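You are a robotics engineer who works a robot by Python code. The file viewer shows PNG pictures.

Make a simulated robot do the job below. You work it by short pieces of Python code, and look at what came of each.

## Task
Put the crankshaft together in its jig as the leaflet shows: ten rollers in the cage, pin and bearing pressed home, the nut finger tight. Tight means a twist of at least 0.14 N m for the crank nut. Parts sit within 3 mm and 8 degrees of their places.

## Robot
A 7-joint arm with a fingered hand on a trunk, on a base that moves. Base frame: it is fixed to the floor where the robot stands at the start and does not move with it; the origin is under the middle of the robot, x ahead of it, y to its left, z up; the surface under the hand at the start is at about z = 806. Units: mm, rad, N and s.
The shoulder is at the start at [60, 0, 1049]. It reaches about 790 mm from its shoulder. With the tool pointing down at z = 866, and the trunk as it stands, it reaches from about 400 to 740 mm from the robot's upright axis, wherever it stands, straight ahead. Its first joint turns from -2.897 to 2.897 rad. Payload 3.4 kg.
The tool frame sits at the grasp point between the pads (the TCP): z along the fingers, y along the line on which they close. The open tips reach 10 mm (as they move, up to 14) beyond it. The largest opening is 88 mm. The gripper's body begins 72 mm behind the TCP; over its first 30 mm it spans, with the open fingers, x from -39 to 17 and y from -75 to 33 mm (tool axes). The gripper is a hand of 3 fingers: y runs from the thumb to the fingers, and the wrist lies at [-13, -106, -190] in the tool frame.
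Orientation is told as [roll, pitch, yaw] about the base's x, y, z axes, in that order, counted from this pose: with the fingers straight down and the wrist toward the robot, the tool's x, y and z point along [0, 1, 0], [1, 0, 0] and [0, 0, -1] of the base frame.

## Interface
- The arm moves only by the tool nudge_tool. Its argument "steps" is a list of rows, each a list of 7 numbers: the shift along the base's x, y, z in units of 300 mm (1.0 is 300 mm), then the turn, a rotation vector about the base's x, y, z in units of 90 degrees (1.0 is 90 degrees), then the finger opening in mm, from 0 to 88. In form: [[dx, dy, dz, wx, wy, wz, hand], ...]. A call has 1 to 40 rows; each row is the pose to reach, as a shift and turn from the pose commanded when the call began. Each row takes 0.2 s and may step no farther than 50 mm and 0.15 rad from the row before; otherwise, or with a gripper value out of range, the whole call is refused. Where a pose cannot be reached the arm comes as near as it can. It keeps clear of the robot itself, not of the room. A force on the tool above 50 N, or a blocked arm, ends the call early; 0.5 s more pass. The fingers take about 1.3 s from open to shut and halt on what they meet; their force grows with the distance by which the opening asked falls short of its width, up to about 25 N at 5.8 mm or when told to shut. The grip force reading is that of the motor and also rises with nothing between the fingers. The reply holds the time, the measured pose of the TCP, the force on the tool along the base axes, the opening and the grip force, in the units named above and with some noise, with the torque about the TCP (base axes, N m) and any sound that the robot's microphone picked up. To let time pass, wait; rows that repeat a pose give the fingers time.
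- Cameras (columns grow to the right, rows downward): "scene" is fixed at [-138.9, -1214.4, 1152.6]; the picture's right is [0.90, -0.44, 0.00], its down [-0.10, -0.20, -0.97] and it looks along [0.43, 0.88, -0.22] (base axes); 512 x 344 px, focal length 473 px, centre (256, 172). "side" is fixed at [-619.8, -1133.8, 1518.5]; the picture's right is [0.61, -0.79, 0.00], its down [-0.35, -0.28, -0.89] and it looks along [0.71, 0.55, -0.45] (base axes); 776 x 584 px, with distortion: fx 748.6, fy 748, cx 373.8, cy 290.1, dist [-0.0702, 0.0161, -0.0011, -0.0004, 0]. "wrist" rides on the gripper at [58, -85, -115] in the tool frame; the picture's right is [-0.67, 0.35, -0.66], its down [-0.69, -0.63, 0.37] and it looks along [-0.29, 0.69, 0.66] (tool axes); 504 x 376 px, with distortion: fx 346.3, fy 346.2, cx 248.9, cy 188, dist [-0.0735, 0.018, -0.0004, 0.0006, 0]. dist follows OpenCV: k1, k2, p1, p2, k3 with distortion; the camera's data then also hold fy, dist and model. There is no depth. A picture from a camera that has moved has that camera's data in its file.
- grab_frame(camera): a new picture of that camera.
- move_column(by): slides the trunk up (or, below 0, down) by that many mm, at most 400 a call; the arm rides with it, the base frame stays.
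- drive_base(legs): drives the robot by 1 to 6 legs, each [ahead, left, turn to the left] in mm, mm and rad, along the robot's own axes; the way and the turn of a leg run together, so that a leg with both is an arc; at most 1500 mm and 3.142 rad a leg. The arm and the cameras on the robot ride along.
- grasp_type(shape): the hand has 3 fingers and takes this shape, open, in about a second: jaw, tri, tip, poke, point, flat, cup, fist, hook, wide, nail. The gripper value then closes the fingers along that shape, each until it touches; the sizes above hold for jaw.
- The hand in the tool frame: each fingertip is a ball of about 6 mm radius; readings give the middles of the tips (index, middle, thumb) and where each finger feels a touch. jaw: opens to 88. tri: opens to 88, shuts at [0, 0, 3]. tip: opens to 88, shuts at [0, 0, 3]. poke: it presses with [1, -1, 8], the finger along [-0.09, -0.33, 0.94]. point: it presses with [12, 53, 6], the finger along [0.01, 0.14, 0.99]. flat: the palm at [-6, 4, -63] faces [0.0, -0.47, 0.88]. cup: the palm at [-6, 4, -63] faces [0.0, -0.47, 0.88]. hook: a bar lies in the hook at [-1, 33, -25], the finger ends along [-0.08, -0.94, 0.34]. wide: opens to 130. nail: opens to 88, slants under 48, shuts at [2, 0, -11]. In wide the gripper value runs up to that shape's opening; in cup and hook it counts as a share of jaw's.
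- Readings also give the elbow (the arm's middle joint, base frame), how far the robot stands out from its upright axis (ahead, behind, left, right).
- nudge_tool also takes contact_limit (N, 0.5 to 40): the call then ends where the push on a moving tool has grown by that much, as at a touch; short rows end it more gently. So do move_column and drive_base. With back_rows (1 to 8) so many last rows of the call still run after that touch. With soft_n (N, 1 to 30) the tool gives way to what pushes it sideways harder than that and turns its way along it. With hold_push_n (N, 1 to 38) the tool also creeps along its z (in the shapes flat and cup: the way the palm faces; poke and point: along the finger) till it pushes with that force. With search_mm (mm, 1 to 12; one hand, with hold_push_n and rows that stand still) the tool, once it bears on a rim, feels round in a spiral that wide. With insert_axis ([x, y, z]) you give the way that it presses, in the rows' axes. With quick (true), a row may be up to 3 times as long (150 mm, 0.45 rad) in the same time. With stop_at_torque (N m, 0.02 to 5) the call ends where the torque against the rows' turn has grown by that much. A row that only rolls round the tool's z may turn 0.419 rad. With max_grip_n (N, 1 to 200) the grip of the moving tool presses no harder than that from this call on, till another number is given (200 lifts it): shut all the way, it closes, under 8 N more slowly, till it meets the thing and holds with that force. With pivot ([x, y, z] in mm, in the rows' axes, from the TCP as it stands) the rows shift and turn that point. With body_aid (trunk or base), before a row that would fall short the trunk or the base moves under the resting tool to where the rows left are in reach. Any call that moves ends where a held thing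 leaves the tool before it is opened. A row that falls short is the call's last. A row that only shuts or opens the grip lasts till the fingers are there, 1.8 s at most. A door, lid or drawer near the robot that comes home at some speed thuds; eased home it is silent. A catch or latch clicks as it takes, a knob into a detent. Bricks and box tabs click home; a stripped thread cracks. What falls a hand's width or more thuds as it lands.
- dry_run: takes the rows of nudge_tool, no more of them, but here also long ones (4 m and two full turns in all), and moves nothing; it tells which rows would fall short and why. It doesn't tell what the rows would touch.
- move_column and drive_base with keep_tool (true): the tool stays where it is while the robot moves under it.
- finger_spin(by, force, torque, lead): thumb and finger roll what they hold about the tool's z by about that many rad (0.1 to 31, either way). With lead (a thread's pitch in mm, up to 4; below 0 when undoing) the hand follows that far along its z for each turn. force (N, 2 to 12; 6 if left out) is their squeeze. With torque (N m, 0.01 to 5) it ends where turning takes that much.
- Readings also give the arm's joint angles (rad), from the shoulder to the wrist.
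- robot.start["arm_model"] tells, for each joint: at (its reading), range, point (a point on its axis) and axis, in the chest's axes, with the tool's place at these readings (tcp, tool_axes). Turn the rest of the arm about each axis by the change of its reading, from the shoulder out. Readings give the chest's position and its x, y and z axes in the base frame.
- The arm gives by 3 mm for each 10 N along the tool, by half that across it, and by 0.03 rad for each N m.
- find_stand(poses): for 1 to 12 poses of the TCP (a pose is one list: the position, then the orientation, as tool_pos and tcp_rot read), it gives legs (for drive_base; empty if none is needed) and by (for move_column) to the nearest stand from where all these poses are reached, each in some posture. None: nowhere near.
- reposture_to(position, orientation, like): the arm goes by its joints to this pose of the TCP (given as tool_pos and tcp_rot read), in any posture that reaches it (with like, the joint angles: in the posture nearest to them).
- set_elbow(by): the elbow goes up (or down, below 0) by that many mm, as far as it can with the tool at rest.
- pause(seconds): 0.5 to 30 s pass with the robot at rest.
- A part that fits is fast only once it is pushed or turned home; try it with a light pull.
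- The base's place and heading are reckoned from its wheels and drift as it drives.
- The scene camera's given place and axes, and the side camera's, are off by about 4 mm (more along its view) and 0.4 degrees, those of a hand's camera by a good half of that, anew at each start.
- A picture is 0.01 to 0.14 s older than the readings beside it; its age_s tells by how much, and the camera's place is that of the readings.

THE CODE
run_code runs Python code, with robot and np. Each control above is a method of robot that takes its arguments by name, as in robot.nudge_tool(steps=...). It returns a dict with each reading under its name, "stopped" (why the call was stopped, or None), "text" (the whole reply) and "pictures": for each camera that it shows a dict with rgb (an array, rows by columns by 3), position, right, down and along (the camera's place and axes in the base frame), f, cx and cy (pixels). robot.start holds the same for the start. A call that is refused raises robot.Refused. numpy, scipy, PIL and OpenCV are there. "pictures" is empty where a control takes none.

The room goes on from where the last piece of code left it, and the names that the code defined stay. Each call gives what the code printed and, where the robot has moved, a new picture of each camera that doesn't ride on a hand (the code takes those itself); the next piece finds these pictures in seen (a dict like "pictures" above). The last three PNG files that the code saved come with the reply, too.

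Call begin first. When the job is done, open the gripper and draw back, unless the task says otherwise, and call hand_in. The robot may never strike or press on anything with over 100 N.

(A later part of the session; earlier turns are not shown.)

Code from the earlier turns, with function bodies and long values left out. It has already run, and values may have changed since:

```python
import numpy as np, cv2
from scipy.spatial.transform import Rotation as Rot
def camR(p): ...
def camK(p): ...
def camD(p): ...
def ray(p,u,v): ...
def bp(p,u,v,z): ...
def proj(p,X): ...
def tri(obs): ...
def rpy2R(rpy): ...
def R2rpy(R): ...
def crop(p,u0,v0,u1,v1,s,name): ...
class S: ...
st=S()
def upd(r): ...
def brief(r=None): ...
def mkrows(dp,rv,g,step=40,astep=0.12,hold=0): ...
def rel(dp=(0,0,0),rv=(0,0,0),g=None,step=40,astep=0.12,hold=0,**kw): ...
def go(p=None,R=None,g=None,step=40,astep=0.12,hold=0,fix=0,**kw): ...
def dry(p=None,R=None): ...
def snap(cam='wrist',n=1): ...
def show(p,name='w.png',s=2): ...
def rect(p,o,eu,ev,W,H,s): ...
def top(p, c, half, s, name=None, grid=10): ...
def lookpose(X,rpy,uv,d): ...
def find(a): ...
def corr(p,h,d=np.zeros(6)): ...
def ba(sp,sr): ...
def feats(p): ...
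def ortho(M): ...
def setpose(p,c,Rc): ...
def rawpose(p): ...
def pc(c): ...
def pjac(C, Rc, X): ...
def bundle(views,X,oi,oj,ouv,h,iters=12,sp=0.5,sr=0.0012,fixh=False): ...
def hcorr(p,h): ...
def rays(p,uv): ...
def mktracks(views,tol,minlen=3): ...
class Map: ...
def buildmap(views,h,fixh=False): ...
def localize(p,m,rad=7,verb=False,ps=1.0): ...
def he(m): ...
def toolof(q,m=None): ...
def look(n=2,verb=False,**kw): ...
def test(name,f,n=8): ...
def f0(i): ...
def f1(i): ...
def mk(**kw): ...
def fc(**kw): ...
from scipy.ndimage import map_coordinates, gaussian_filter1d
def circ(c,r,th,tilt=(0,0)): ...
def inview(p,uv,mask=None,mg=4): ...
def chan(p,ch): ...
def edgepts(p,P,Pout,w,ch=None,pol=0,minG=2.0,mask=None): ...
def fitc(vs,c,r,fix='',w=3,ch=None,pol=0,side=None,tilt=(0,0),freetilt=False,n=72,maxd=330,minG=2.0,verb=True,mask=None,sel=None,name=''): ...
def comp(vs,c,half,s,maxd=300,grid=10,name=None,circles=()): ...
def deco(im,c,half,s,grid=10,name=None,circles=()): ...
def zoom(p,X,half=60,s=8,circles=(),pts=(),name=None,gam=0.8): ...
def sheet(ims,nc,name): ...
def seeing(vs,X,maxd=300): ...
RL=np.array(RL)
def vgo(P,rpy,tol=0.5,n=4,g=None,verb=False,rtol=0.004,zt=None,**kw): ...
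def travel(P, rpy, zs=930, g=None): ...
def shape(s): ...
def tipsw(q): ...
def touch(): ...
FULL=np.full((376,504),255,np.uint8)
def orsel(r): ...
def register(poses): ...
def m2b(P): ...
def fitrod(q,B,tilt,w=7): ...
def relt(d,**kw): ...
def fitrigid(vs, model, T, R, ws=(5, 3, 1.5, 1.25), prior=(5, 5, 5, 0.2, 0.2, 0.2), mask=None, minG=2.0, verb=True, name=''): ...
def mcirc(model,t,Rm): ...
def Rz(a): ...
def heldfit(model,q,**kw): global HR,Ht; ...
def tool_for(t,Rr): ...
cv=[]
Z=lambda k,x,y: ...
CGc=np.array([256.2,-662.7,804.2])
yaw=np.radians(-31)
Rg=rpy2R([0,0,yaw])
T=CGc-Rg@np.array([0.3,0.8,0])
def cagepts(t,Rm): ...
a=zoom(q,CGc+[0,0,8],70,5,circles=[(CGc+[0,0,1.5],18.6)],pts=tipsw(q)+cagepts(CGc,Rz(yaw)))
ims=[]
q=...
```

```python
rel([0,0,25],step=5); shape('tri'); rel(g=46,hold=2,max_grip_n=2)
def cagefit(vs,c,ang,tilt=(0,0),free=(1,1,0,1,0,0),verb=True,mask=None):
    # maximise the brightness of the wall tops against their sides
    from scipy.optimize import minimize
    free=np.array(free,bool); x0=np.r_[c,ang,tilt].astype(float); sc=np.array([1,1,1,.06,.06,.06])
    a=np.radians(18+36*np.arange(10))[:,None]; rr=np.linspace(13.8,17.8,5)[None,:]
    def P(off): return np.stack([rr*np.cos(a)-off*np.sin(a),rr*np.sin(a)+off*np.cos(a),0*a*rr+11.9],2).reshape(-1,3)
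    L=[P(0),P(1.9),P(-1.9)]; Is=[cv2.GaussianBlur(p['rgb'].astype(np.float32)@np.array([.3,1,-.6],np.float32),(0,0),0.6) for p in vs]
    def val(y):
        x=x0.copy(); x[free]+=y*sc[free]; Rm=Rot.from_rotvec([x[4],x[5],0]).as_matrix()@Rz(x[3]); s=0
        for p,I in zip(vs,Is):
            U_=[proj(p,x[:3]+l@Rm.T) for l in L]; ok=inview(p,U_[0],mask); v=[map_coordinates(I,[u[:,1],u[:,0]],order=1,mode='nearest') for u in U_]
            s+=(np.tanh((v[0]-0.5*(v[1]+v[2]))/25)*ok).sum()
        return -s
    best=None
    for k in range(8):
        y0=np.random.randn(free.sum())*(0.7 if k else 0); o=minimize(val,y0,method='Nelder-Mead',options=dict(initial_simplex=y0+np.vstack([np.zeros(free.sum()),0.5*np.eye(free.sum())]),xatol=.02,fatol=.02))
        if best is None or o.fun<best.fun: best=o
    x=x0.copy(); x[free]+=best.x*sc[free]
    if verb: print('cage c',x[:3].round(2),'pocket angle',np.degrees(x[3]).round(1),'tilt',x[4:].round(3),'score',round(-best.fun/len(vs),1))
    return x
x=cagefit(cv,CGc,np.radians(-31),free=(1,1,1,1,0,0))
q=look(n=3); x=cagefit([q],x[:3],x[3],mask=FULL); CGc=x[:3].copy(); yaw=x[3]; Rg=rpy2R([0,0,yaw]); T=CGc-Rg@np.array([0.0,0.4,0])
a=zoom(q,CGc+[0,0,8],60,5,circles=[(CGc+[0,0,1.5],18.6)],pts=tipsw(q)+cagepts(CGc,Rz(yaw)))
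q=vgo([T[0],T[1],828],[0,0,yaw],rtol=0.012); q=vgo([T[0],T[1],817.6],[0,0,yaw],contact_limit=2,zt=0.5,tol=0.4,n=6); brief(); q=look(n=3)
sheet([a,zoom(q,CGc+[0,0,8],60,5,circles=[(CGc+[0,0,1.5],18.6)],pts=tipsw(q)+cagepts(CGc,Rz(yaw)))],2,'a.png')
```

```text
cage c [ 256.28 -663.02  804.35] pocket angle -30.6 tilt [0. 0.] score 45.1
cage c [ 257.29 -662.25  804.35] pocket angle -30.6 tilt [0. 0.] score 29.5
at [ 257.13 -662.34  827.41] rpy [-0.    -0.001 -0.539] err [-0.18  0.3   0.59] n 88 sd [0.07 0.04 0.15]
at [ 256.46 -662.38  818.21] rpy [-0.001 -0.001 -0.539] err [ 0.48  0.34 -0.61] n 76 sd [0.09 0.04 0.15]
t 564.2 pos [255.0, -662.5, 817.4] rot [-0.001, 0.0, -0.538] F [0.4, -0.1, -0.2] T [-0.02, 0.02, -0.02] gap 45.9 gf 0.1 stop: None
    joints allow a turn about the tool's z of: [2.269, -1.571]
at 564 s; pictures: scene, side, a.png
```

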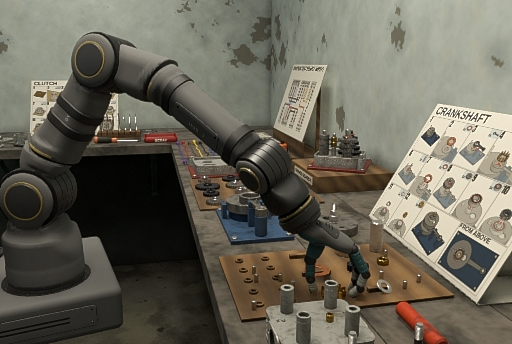

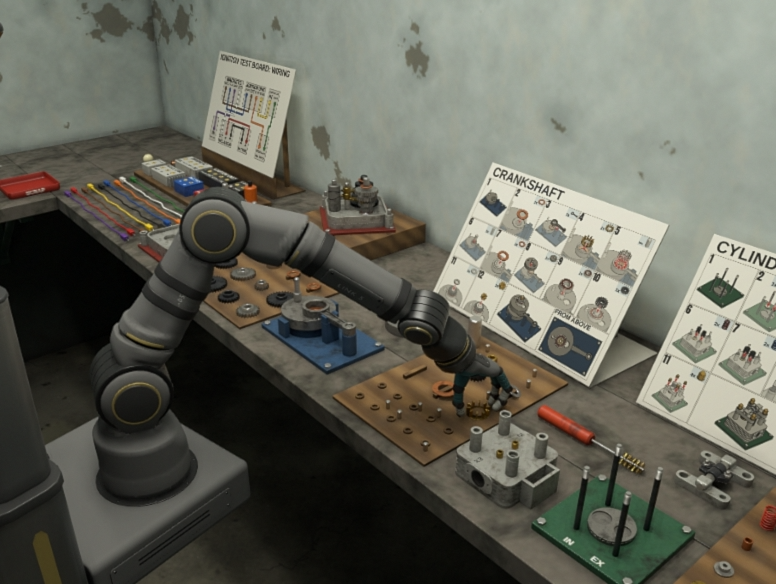

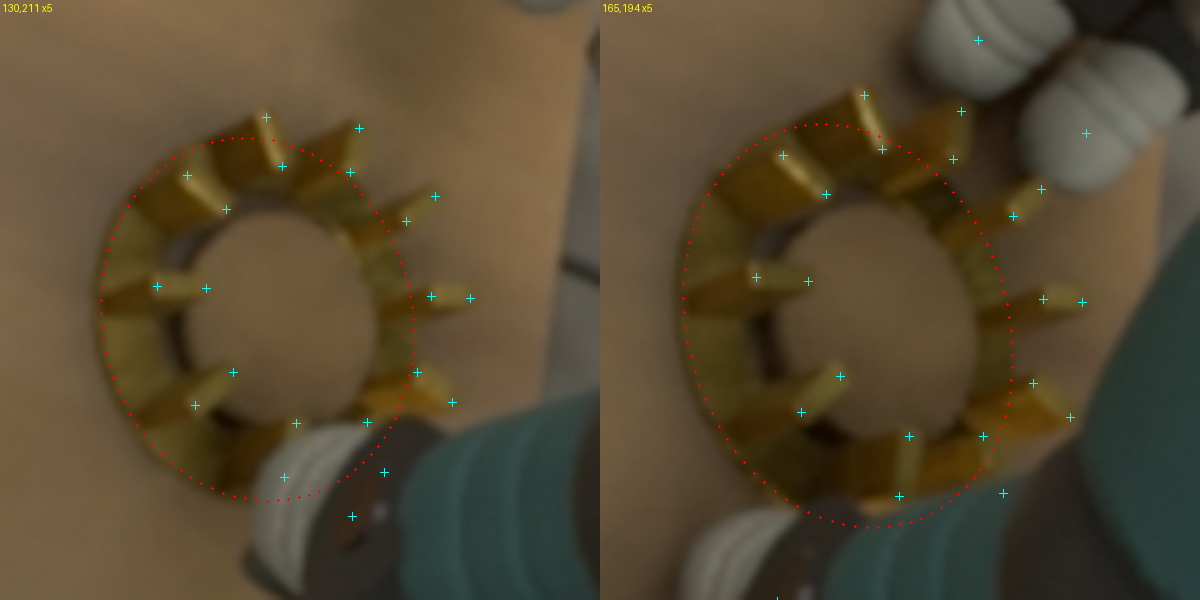

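```python
ims=[]
for g in [38,35,32,29]:
    rel(g=g,hold=2); brief(); touch(); q=look(n=2); print(q['P']); ims.append(zoom(q,CGc+[0,0,8],65,4.5,circles=[(CGc+[0,0,1.5],18.6)],pts=tipsw(q)+cagepts(CGc,Rz(yaw))))
    if st.r['grip_force']>1.0: break
sheet(ims,2,'a.png')
```

```text
t 565.5 pos [255.3, -662.6, 817.1] rot [0.001, 0.0, -0.538] F [-0.15, -0.08, 0.11] T [0.01, 0.01, 0.04] gap 37.8 gf 0.0 stop: None
    joints allow a turn about the tool's z of: [2.269, -1.571]
    [] [[6.4, 24.6, 4.3], [-7.9, 24.5, 3.2], [-0.5, -25.5, 3.5]]
[ 256.887 -662.646  817.729]
t 566.4 pos [255.3, -662.6, 817.1] rot [0.001, 0.0, -0.538] F [-0.03, -0.11, -0.04] T [0.01, -0.01, 0.02] gap 35.3 gf 0.1 stop: None
    joints allow a turn about the tool's z of: [2.269, -1.571]
    [] [[7.4, 23.6, 4.2], [-7.5, 23.9, 3.1], [-0.5, -23.7, 2.1]]
[ 256.925 -662.615  817.665]
t 567.1 pos [255.4, -662.7, 817.2] rot [0.001, 0.0, -0.538] F [0.46, 0.09, 0.32] T [0.02, -0.02, 0.0] gap 31.4 gf 0.0 stop: None
    touch: [[5.0, 17.1, 4.7], [-5.8, 17.0, 2.9], [-0.2, -20.7, 2.9]] | joints allow a turn about the tool's z of: [2.269, -1.571]
    ['touch: [[5.0, 17.1, 4.7], [-5.8, 17.0, 2.9], [-0.2, -20.7, 2.9]]'] [[7.7, 21.5, 3.7], [-7.3, 22.1, 3.0], [0.1, -22.8, 3.1]]
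[ 256.885 -662.586  817.786]
t 568.0 pos [255.4, -662.7, 817.0] rot [0.001, 0.0, -0.538] F [0.19, -0.26, -0.09] T [0.03, -0.02, 0.01] gap 31.7 gf 1.9 stop: None
    touch: [[6.0, 17.1, 3.7], [-5.8, 17.0, 2.9], [0.4, -19.5, 1.7]] | joints allow a turn about the tool's z of: [2.269, -1.571]
    ['touch: [[6.0, 17.1, 3.7], [-5.8, 17.0, 2.9], [0.4, -19.5, 1.7]]'] [[6.7, 21.3, 3.1], [-7.3, 22.1, 3.0], [0.2, -23.0, 1.8]]
[ 257.001 -662.726  817.662]
at 568 s; pictures: scene, side, a.png
```

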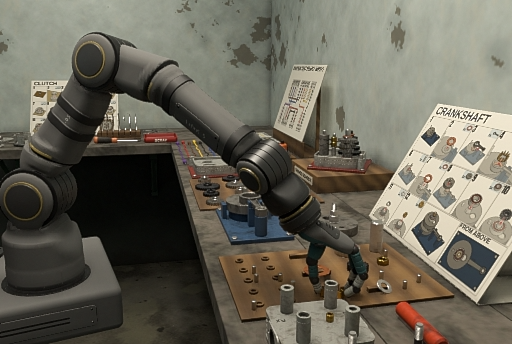

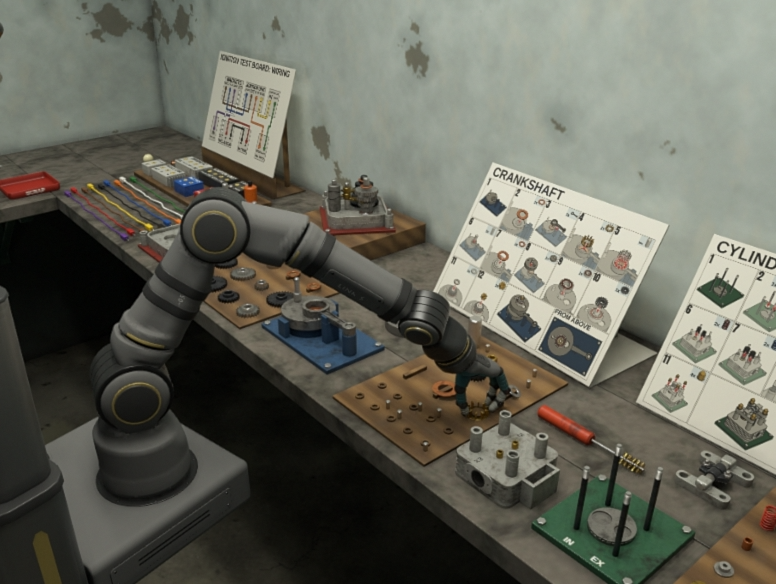

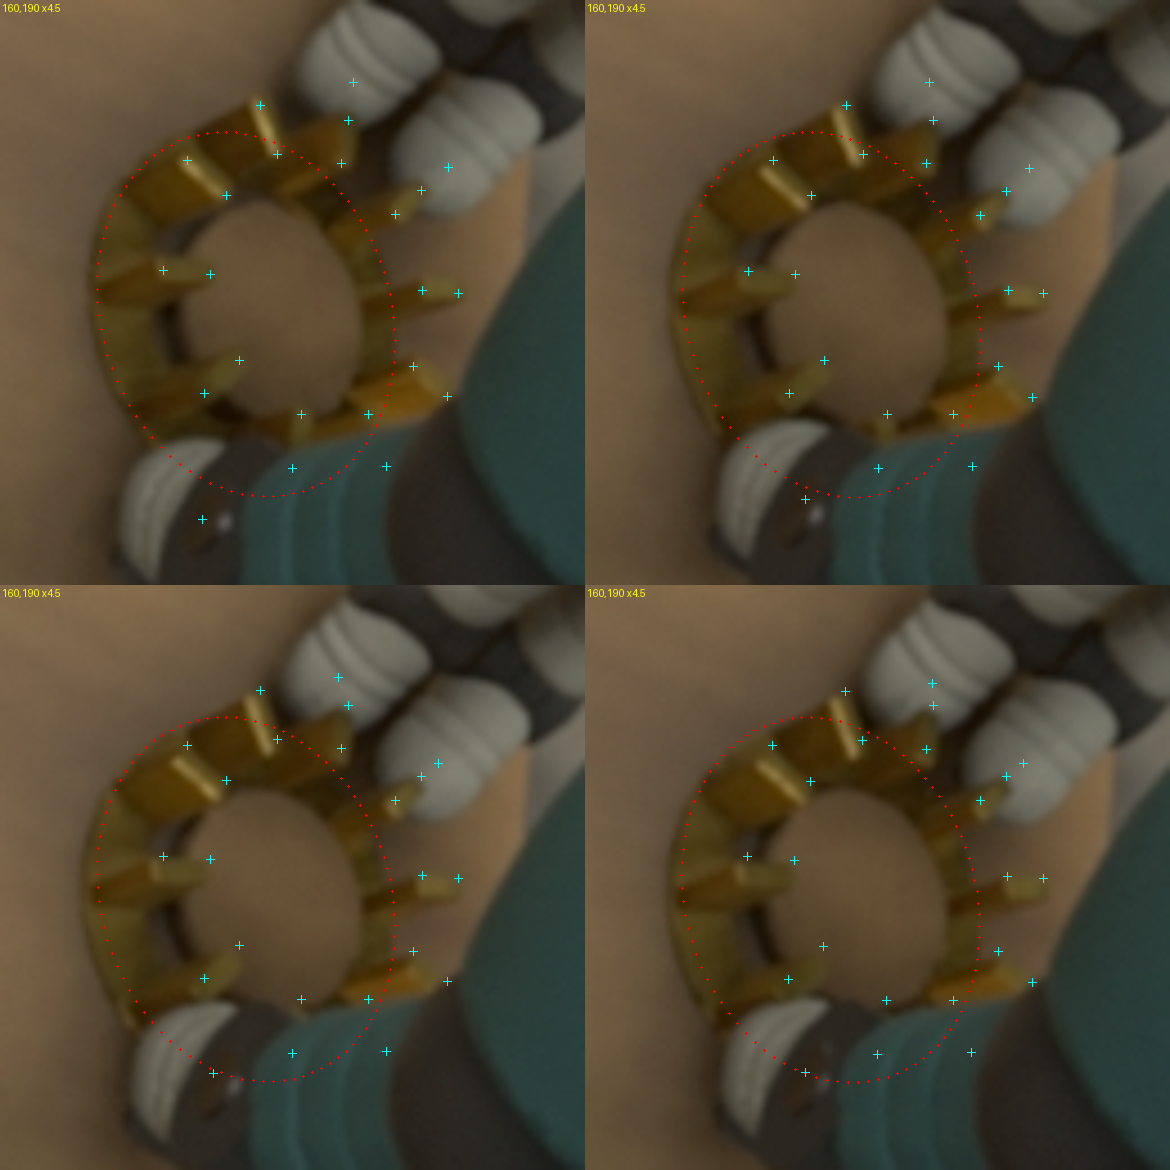

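```python
x=cagefit([q],CGc-Rg@[0,1.7,0],yaw,mask=FULL); Ct=q['R'].T@(x[:3]-q['P']); print(Ct)
rel([0,0,12],step=1,hold=2); brief(); touch(); q=look(n=3)
x=cagefit([q],q['P']+q['R']@Ct,yaw,free=(1,1,1,1,1,1),mask=FULL); print(q['R'].T@(x[:3]-q['P']))
c=q['P']+q['R']@Ct
zoom(q,c+[0,0,8],65,6,circles=[(c+[0,0,1.5],18.6)],pts=cagepts(c,Rz(yaw)),name='a.png')
```

```text
cage c [ 255.74 -661.7   804.35] pocket angle -30.1 tilt [0. 0.] score 22.1
[ 0.253 -1.619 13.314]
t 570.8 pos [255.8, -662.1, 829.2] rot [-0.001, 0.0, -0.538] F [0.21, 0.3, -0.32] T [-0.01, -0.04, -0.02] gap 31.2 gf 2.2 stop: None
    touch: [[5.8, 16.7, 5.2], [-6.2, 17.0, 2.9], [0.3, -19.7, 2.9]] | joints allow a turn about the tool's z of: [2.094, -1.571]
    ['touch: [[5.8, 16.7, 5.2], [-6.2, 17.0, 2.9], [0.3, -19.7, 2.9]]'] [[6.6, 20.7, 4.1], [-7.3, 22.1, 3.0], [-0.2, -23.0, 2.8]]
cage c [ 257.35 -666.59  810.3 ] pocket angle -30.9 tilt [-0.021  0.044] score 20.7
[-2.726  2.291 18.92 ]
at 571 s; pictures: scene, side, a.png
```

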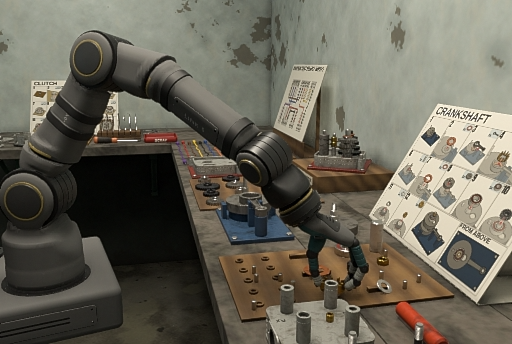

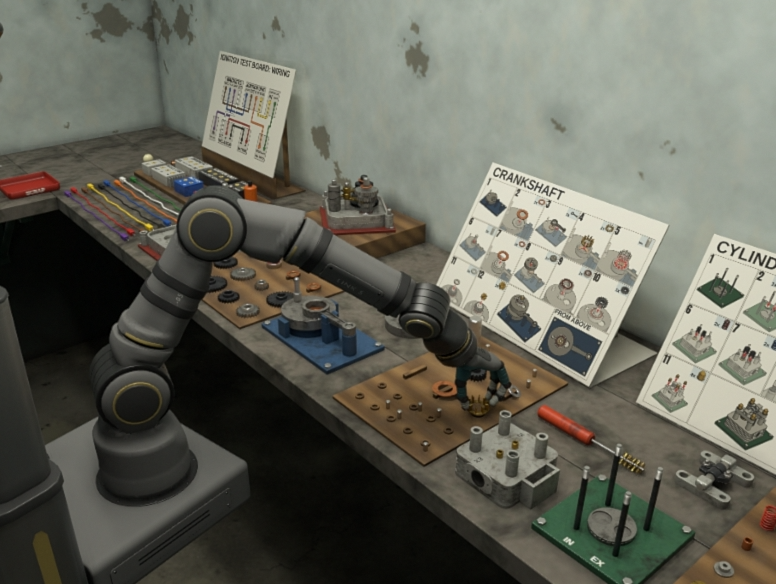

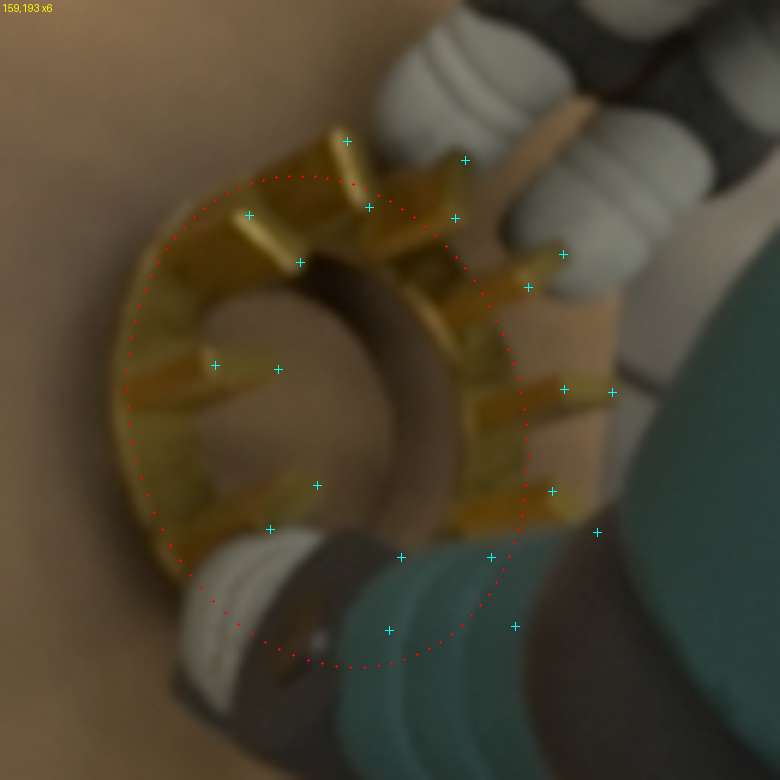

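```python
BC=np.array([289.05,-289.75,865.9]); yaw=np.radians(-30.9); Rg=rpy2R([0,0,yaw])
rel([0,0,20],step=5)
go([262,-640,925],step=10); go([BC[0],BC[1]-10,925],[0,0,yaw],step=12,hold=1); brief()
T=BC-Rg@Ct; q=vgo(T+[0,0,12],[0,0,yaw],step=6); q=look(n=3); c=q['P']+q['R']@Ct
x=cagefit([q],c,yaw,mask=FULL); print(q['R'].T@(x[:3]-q['P']))
e=fitc([q],x[:3]+[0,0,0.5],18.8,fix='rz',w=3,ch=[0.5,0.5,-1],pol=-1,side='near',mask=FULL,name='ring'); print(q['R'].T@(e[:3]-q['P']))
zoom(q,c+[0,0,2],75,6,circles=[(x[:3]+[0,0,0.5],18.8),(BC,19.8),(BC,25.2)],pts=cagepts(x[:3],Rz(x[3])),name='a.png')
```

```text
t 580.6 pos [289.3, -299.7, 926.3] rot [-0.001, -0.002, -0.538] F [-0.1, 0.3, 0.4] T [0.01, 0.04, 0.0] gap 30.7 gf 1.8 stop: None
    touch: [[6.4, 16.9, 3.5], [-5.9, 17.5, 3.3], [-0.5, -19.2, 2.9]] | joints allow a turn about the tool's z of: [1.745, -2.793]
at [ 289.96 -290.23  891.56] rpy [-0.001 -0.001 -0.54 ] err [ 0.35 -0.57 -0.34] n 274 sd [0.03 0.03 0.1 ]
cage c [ 288.78 -288.76  878.19] pocket angle -30.3 tilt [0. 0.] score 31.0
[ 0.681 -1.802 13.314]
ring c [ 288.99 -288.57  878.69] r 18.8  views 1 n 15 med 0.22
[ 0.952 -1.713 12.813]
at 585 s; pictures: scene, side, a.png
```

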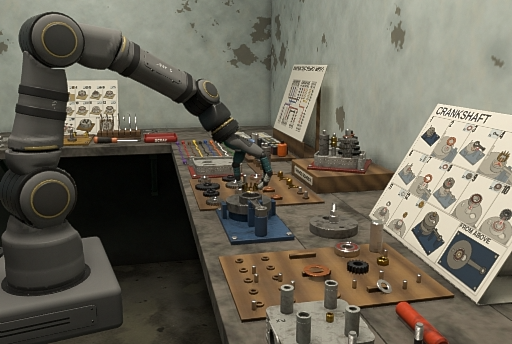

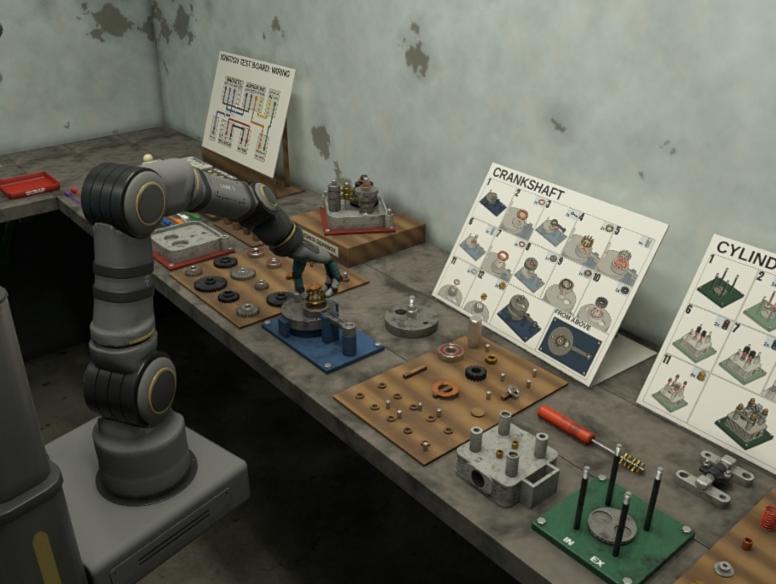

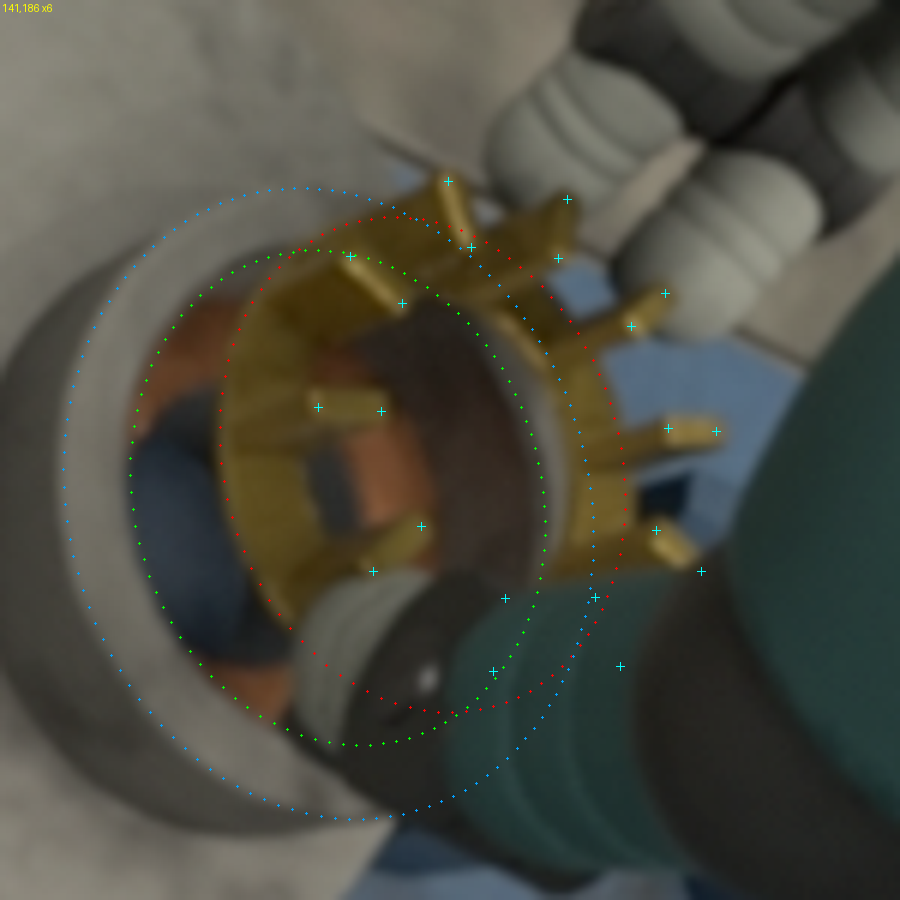

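```python
Ct=np.array([0.55,-1.6,13.3]); T=BC-Rg@Ct
q=vgo(T+[0,0,5],[0,0,yaw],step=2,n=2); q=vgo(T+[0,0,1.6],[0,0,yaw],tol=0.3,zt=0.7,n=8,step=1); q=look(n=3); c=q['P']+q['R']@Ct
a=zoom(q,c+[0,0,4],65,5.5,circles=[(c+[0,0,0.5],19.1),(BC,19.8)],pts=cagepts(c,Rz(yaw)))
r=rel([0,0,-6],step=0.5,contact_limit=1.2); brief(); q=look(n=3); c=q['P']+q['R']@Ct; print(c-BC)
sheet([a,zoom(q,c+[0,0,4],65,5.5,circles=[(c+[0,0,0.5],19.1),(BC,19.8)],pts=cagepts(c,Rz(yaw)))],2,'a.png')
```

```text
at [ 290.79 -292.    884.09] rpy [-0.001 -0.001 -0.539] err [-0.65  0.96  0.11] n 253 sd [0.03 0.03 0.1 ]
at [ 290.22 -290.78  880.55] rpy [-0.001 -0.001 -0.54 ] err [-0.08 -0.27  0.25] n 246 sd [0.03 0.03 0.1 ]
t 592.8 pos [290.2, -290.2, 877.5] rot [-0.001, 0.0, -0.538] F [0.4, -1.4, 1.5] T [0.0, -0.01, 0.0] gap 30.6 gf 2.2 stop: stopped in row 12: the force on the tool changed by as much as was asked; the commanded pose now lies on the row's line, as far along as the tool got
    touch: [[6.2, 17.4, 5.8], [-6.4, 16.7, 4.5], [1.1, -20.7, 3.3]] | joints allow a turn about the tool's z of: [2.094, -0.349] | stopped in row 12: the force on the tool changed by as much as was asked; the commanded pose now lies on the row's line, as far along as the tool got
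[ 0.651  1.078 -2.019]
at 593 s; pictures: scene, side, a.png
```

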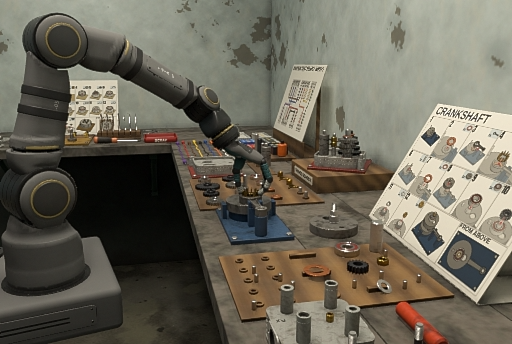

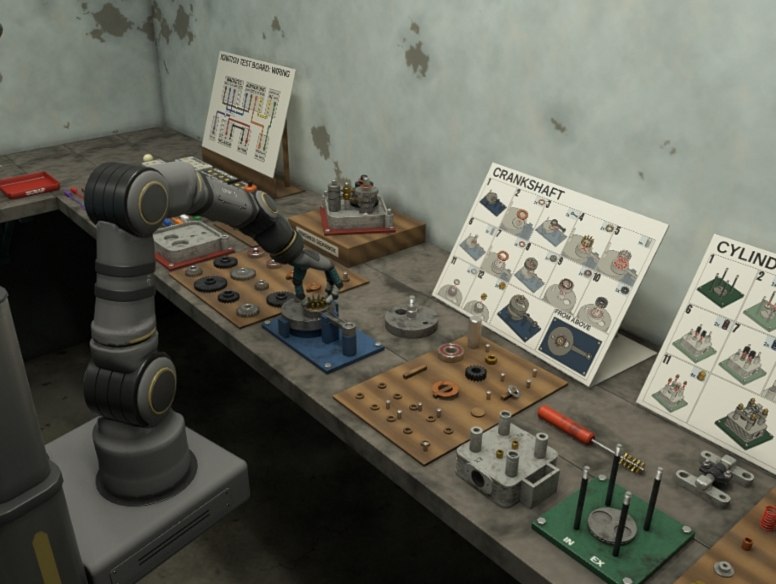

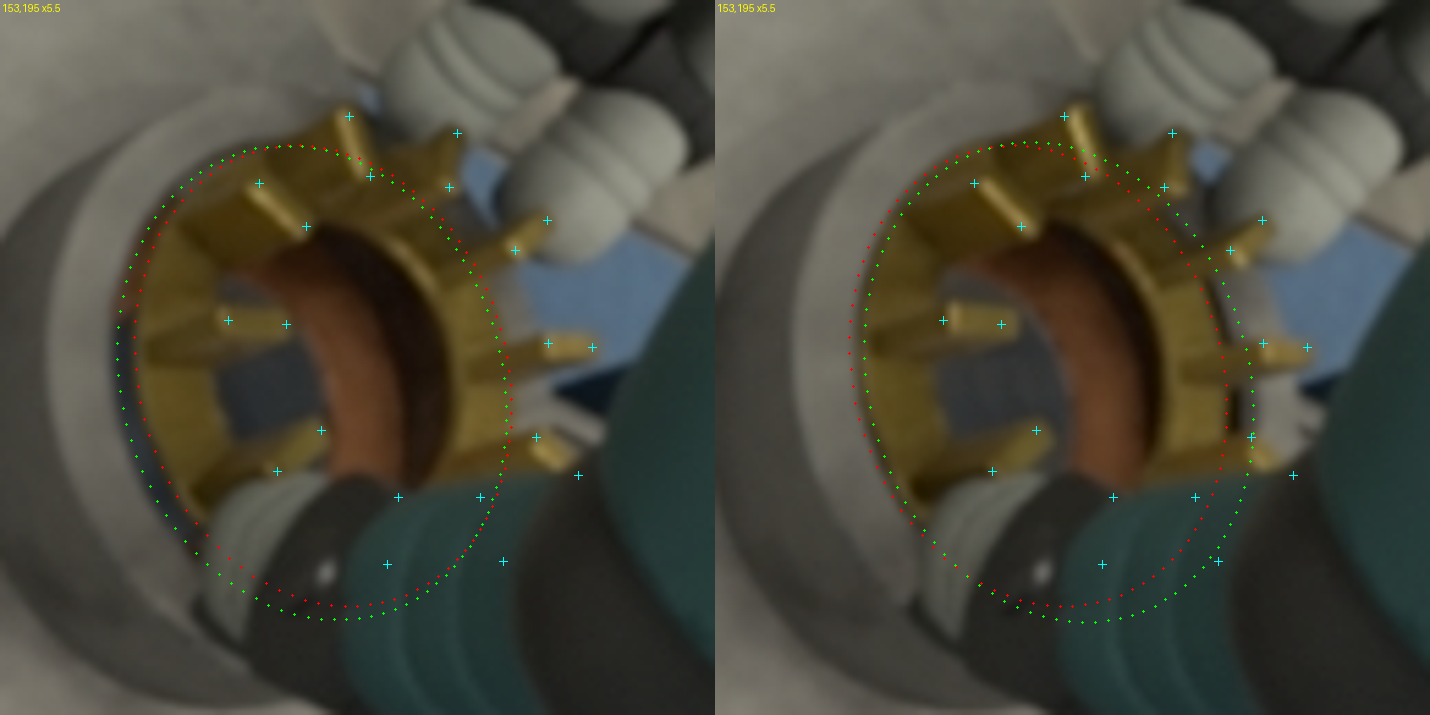

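```python
rel([-0.6,-1.0,0.3],hold=2); brief(); touch(); q=look(n=3); c=q['P']+q['R']@Ct; print(c-BC)
a=zoom(q,c+[0,0,4],65,5.5,circles=[(c+[0,0,0.5],19.1),(BC,19.8)],pts=cagepts(c,Rz(yaw)))
r=rel([0,0,-3],step=0.4,contact_limit=1.2); brief(); q=look(n=3); c=q['P']+q['R']@Ct; print(c-BC)
sheet([a,zoom(q,c+[0,0,4],65,5.5,circles=[(c+[0,0,0.5],19.1),(BC,19.8)],pts=cagepts(c,Rz(yaw)))],2,'a.png')
```

```text
t 593.4 pos [289.7, -290.7, 877.5] rot [0.001, 0.0, -0.538] F [0.85, -0.49, 0.77] T [-0.02, 0.03, -0.04] gap 30.6 gf 1.5 stop: None
    touch: [[5.9, 18.3, 4.5], [-5.9, 16.8, 3.4], [0.9, -19.6, 3.6]] | joints allow a turn about the tool's z of: [2.094, -0.349]
    ['touch: [[5.9, 18.3, 4.5], [-5.9, 16.8, 3.4], [0.9, -19.6, 3.6]]'] [[6.6, 20.7, 4.1], [-6.0, 20.7, 2.5], [0.0, -21.9, 3.8]]
[-0.035  0.848 -1.949]
t 594.7 pos [287.8, -290.7, 878.4] rot [-0.001, 0.0, -0.538] F [-0.7, -0.5, 0.8] T [0.03, -0.02, -0.01] gap 30.6 gf 2.1 stop: stopped in row 4: the force on the tool changed by as much as was asked; the commanded pose now lies on the row's line, as far along as the tool got
    touch: [[7.3, 19.0, 6.4], [-5.5, 16.1, 3.1], [1.4, -21.5, 3.3]] | joints allow a turn about the tool's z of: [2.094, -0.349] | stopped in row 4: the force on the tool changed by as much as was asked; the commanded pose now lies on the row's line, as far along as the tool got
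[-0.322 -0.715 -1.909]
at 595 s; pictures: scene, side, a.png
```

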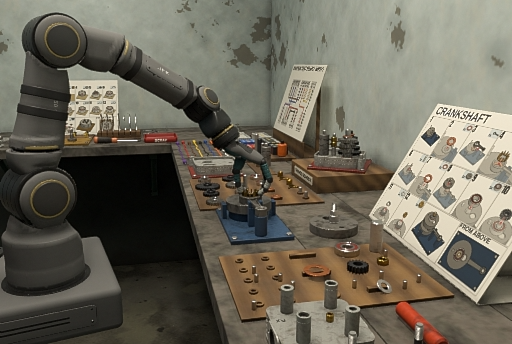

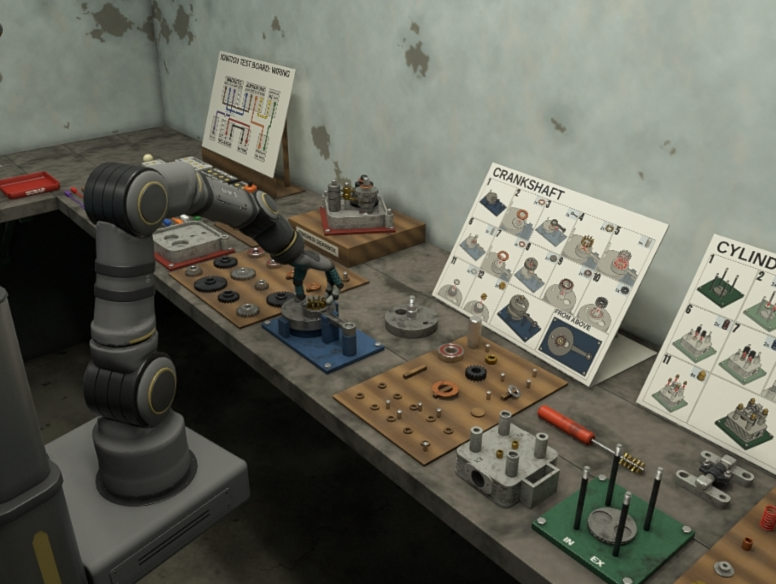

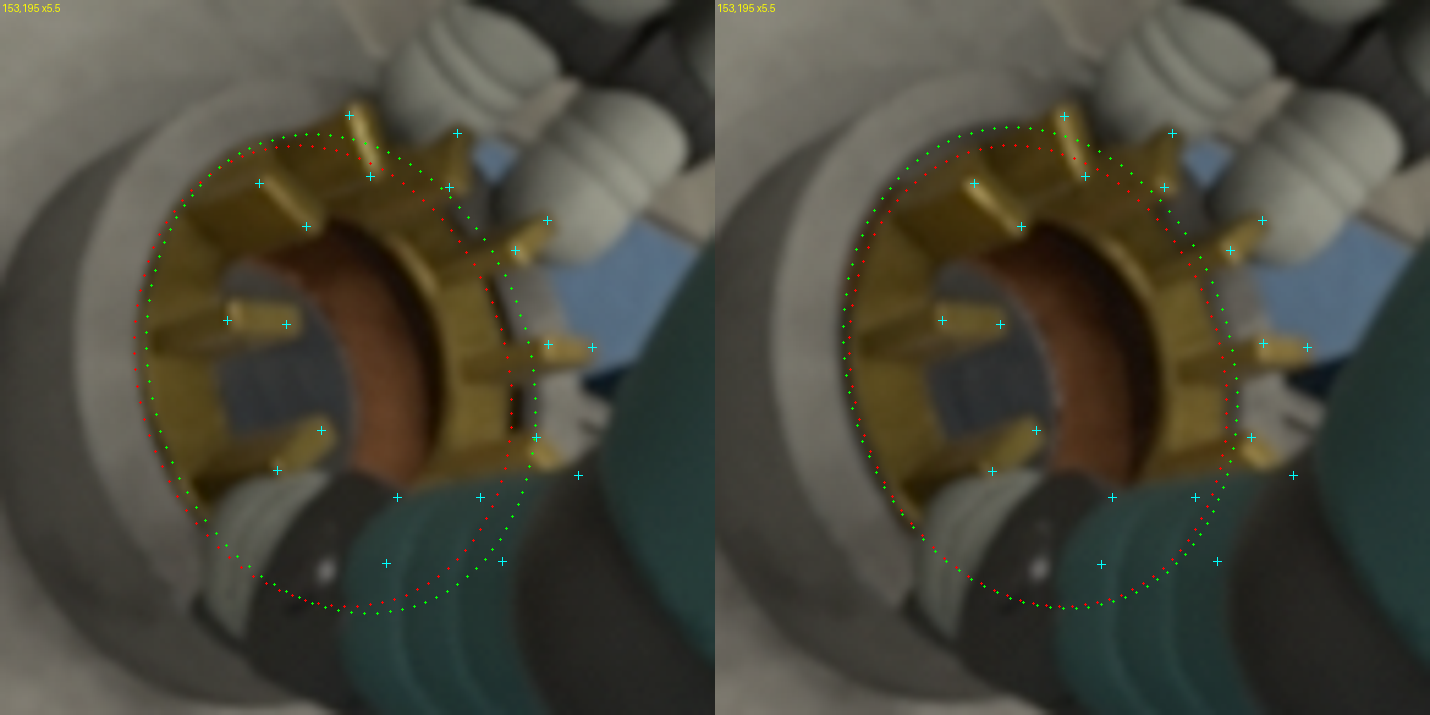

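```python
rel(g=38,hold=2); brief(); q=look(n=3); a=zoom(q,BC-[0,0,4],65,4,circles=[(BC,19.8)])
rel([0,0,25],step=4); shape('tip'); rel(g=20,hold=1); ck=[]
for t_,r_ in [([275,-325,900],[0,0.2,-0.3]),([265,-310,900],[0,0.1,-0.9]),([290,-330,900],[0,0.1,0.2])]:
    tx=dry(t_,r_)
    if not tx.startswith('every'): print('skip',tx[:150]); continue
    go(t_,r_,hold=1); ck.append(look(n=3))
x=cagefit(ck,BC-[0,0,15.8],yaw,free=(1,1,1,1,1,1)); bo=fitc(ck,BC,25.2,w=2,pol=-1,name='rod outer')
sheet([a]+[zoom(q,BC-[0,0,4],65,4,circles=[(bo[:3],25.2)],pts=cagepts(x[:3],Rz(x[3]))) for q in ck],2,'a.png')
```

```text
t 595.9 pos [288.0, -290.6, 878.1] rot [-0.001, 0.0, -0.538] F [-0.22, 0.03, 0.53] T [0.02, 0.03, 0.03] gap 38.1 gf 0.1 stop: None
    joints allow a turn about the tool's z of: [2.094, -0.349]
cage c [ 288.45 -289.66  850.  ] pocket angle -29.5 tilt [0.025 0.009] score 48.6
rod outer c [ 288.76 -289.73  865.74] r 25.23  views 3 n 186 med 0.2
at 607 s; pictures: scene, side, a.png
```

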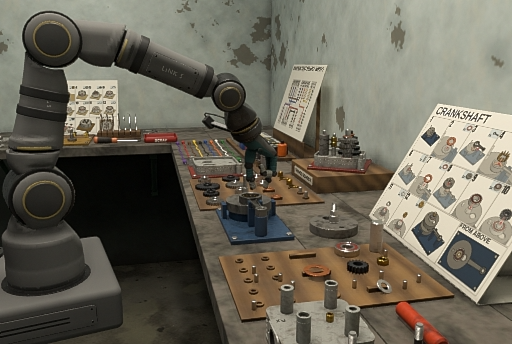

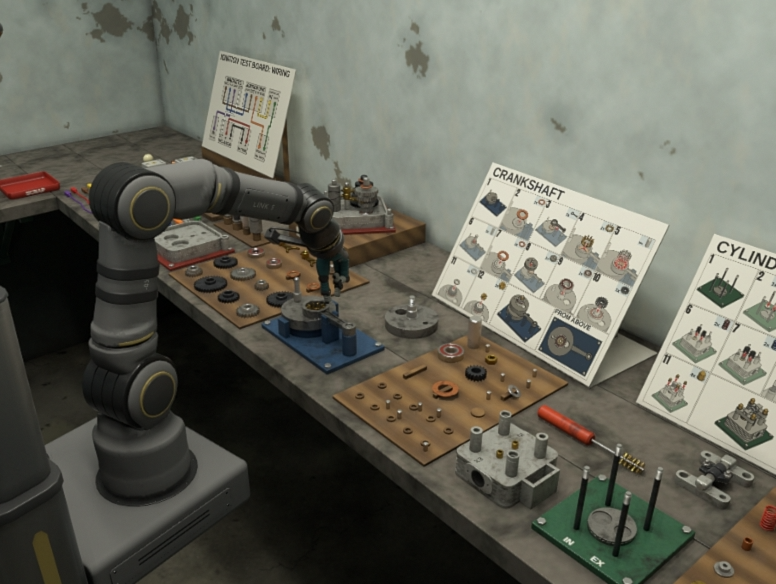

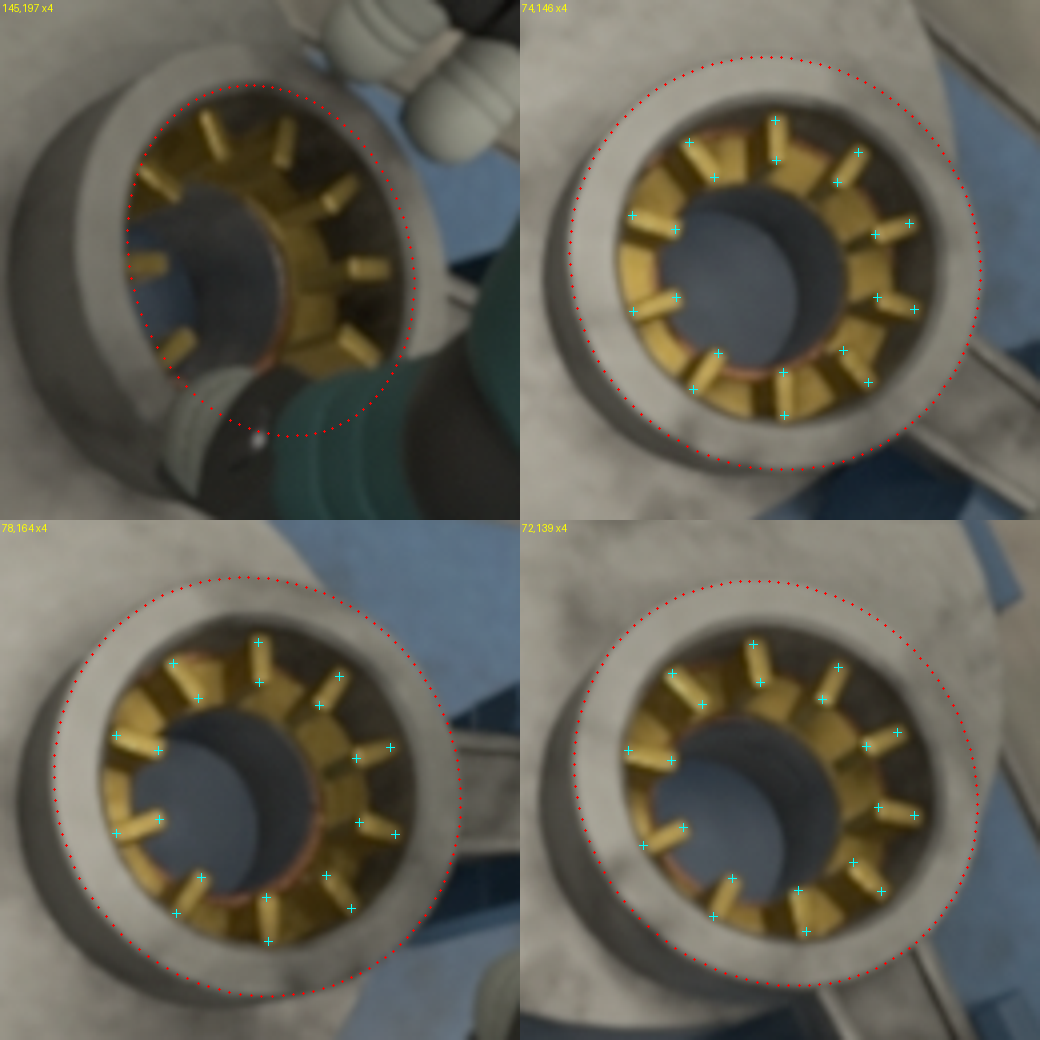

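```python
CAGE=x.copy(); BC=bo[:3].copy()
def rtop(q,c,w=3,mask=None,z=None,verb=False):
    c=np.array(c,float); 
    if z is not None: c[2]=z
    return fitc([q],c,3.0,fix='rz',w=w,ch=[0,0,1],pol=-1,n=32,mask=FULL if mask is None else mask,verb=verb,name='top')[:3]
def intool(q,X): return q['R'].T@(np.array(X)[:3]-q['P'])
yaw=-0.45; c=RL[5].copy(); c[2]=818.4
rel(g=17,hold=1,max_grip_n=3)
travel([c[0],c[1],845],[0,0,yaw],zs=900)
ims=[]
for z in (838,828):
    q=vgo([c[0],c[1],z],[0,0,yaw]); q=look(n=3); c1=rtop(q,c,verb=True); print(intool(q,c1)); ims.append(zoom(q,c1,45,7,circles=[(c1,3.0),(c1-[0,0,14.2],3.5)],pts=tipsw(q)))
sheet(ims,2,'a.png')
```

```text
at [ 301.8  -656.18  837.49] rpy [-0.001  0.003 -0.449] err [-0.44  0.42  0.51] n 68 sd [0.09 0.06 0.19]
top c [ 301.71 -655.64  818.4 ] r 3.0  views 1 n 24 med 0.14
[ 0.462 -0.245 19.062]
at [ 301.53 -656.    828.09] rpy [-0.002  0.003 -0.45 ] err [-0.17  0.25 -0.09] n 64 sd [0.08 0.05 0.16]
top c [ 301.65 -655.44  818.4 ] r 3.0  views 1 n 29 med 0.17
[ 0.576 -0.103  9.667]
at 616 s; pictures: scene, side, a.png
```

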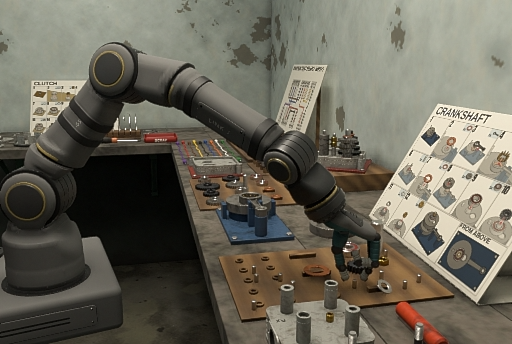

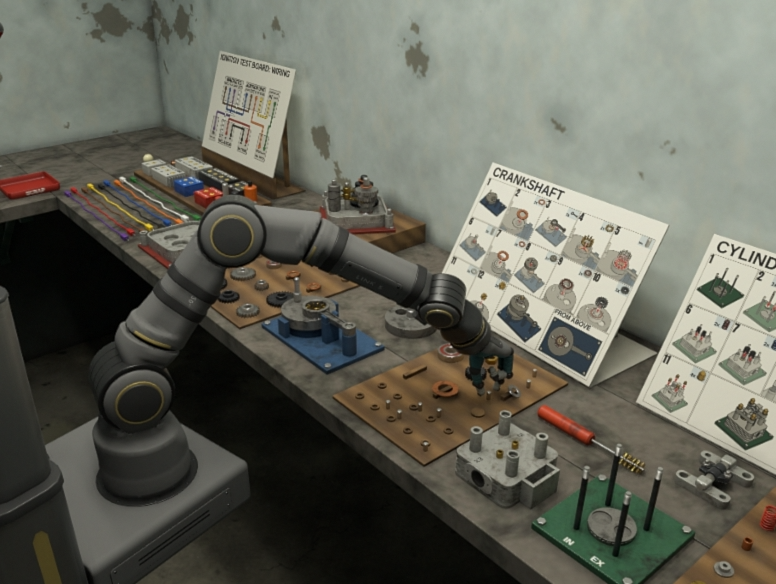

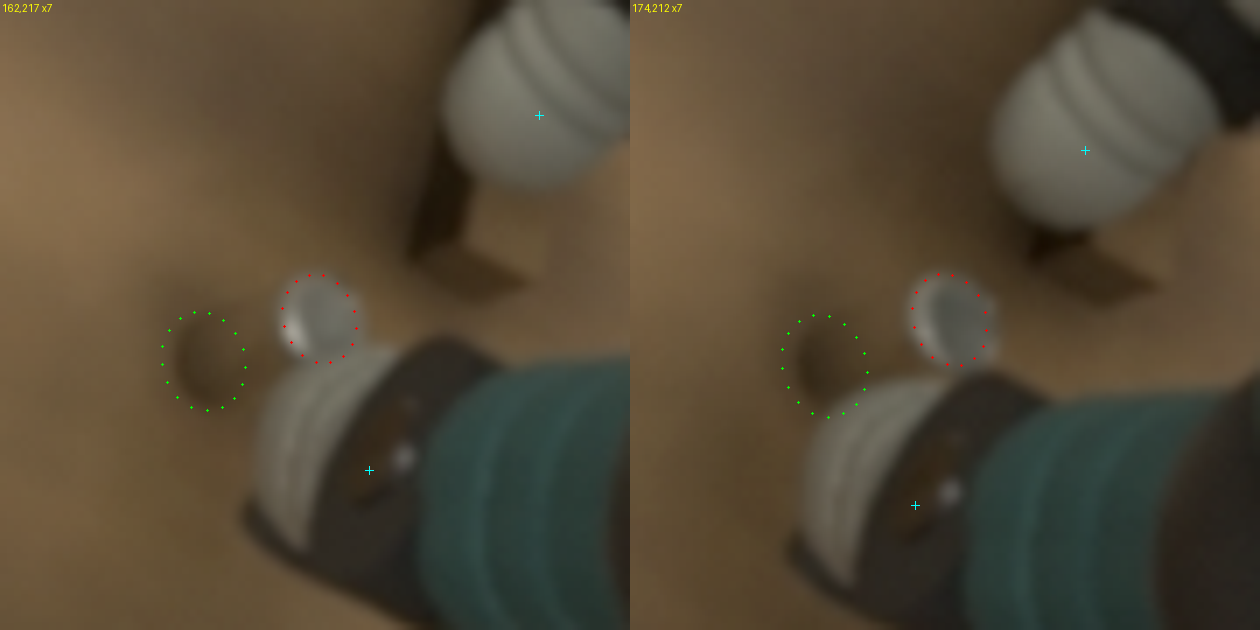

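```python
c=np.array([301.6,-655.55,818.4]); Rg=rpy2R([0,0,yaw]); T=c-Rg@np.array([0.4,0.4,1.8])
q=vgo(T,[0,0,yaw],tol=0.3,zt=0.4,n=8,contact_limit=2); ims=[]
for g in (17,12,9,6,3):
    rel(g=g,hold=2); q=look(n=3); c1=rtop(q,c); print(g,st.r['finger_gap'],st.r['grip_force'],intool(q,c1),c1-c,st.fit); touch(); ims.append(zoom(q,c,35,7,circles=[(c,3.0),(c-[0,0,14.2],3.5)]))
sheet(ims,3,'a.png')
```

```text
at [ 300.85 -655.82  820.23] rpy [-0.001  0.003 -0.449] err [ 0.21  0.08 -0.03] n 61 sd [0.08 0.05 0.15]
17 14.2 0.0 [0.386 0.254 1.703] [0.23  0.076 0.   ] (24, np.float64(0.14195851971470597))
    [] [[0.2, 13.2, 4.0], [-7.6, -2.7, -39.4], [-0.1, -15.6, 3.5]]
12 9.1 0.0 [0.396 0.155 1.643] [0.157 0.103 0.   ] (22, np.float64(0.25494060651999))
    [] [[1.1, 12.0, 4.4], [-7.0, -2.6, -40.0], [0.0, -13.2, 2.4]]
9 7.7 0.1 [0.466 0.249 1.654] [0.269 0.156 0.   ] (20, np.float64(0.2113977532495457))
    [] [[0.9, 11.5, 3.7], [-7.0, -2.6, -40.0], [-0.5, -11.4, 2.9]]
6 4.7 0.0 [0.641 0.005 1.732] [0.074 0.43  0.   ] (4, np.float64(0.07459180589028684))
    [] [[1.1, 9.1, 4.3], [-7.0, -2.6, -40.0], [-0.1, -9.5, 2.5]]
no edges top
3 3.2 0.0 [0.241 0.063 1.646] [0. 0. 0.] (4, np.float64(0.07459180589028684))
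    ['touch: [[0.3, 3.2, 2.8], -, [-0.5, -2.6, 2.7]]'] [[1.2, 8.2, 4.3], [-7.0, -2.6, -40.0], [-0.7, -9.2, 3.1]]
at 624 s; pictures: scene, side, a.png
```

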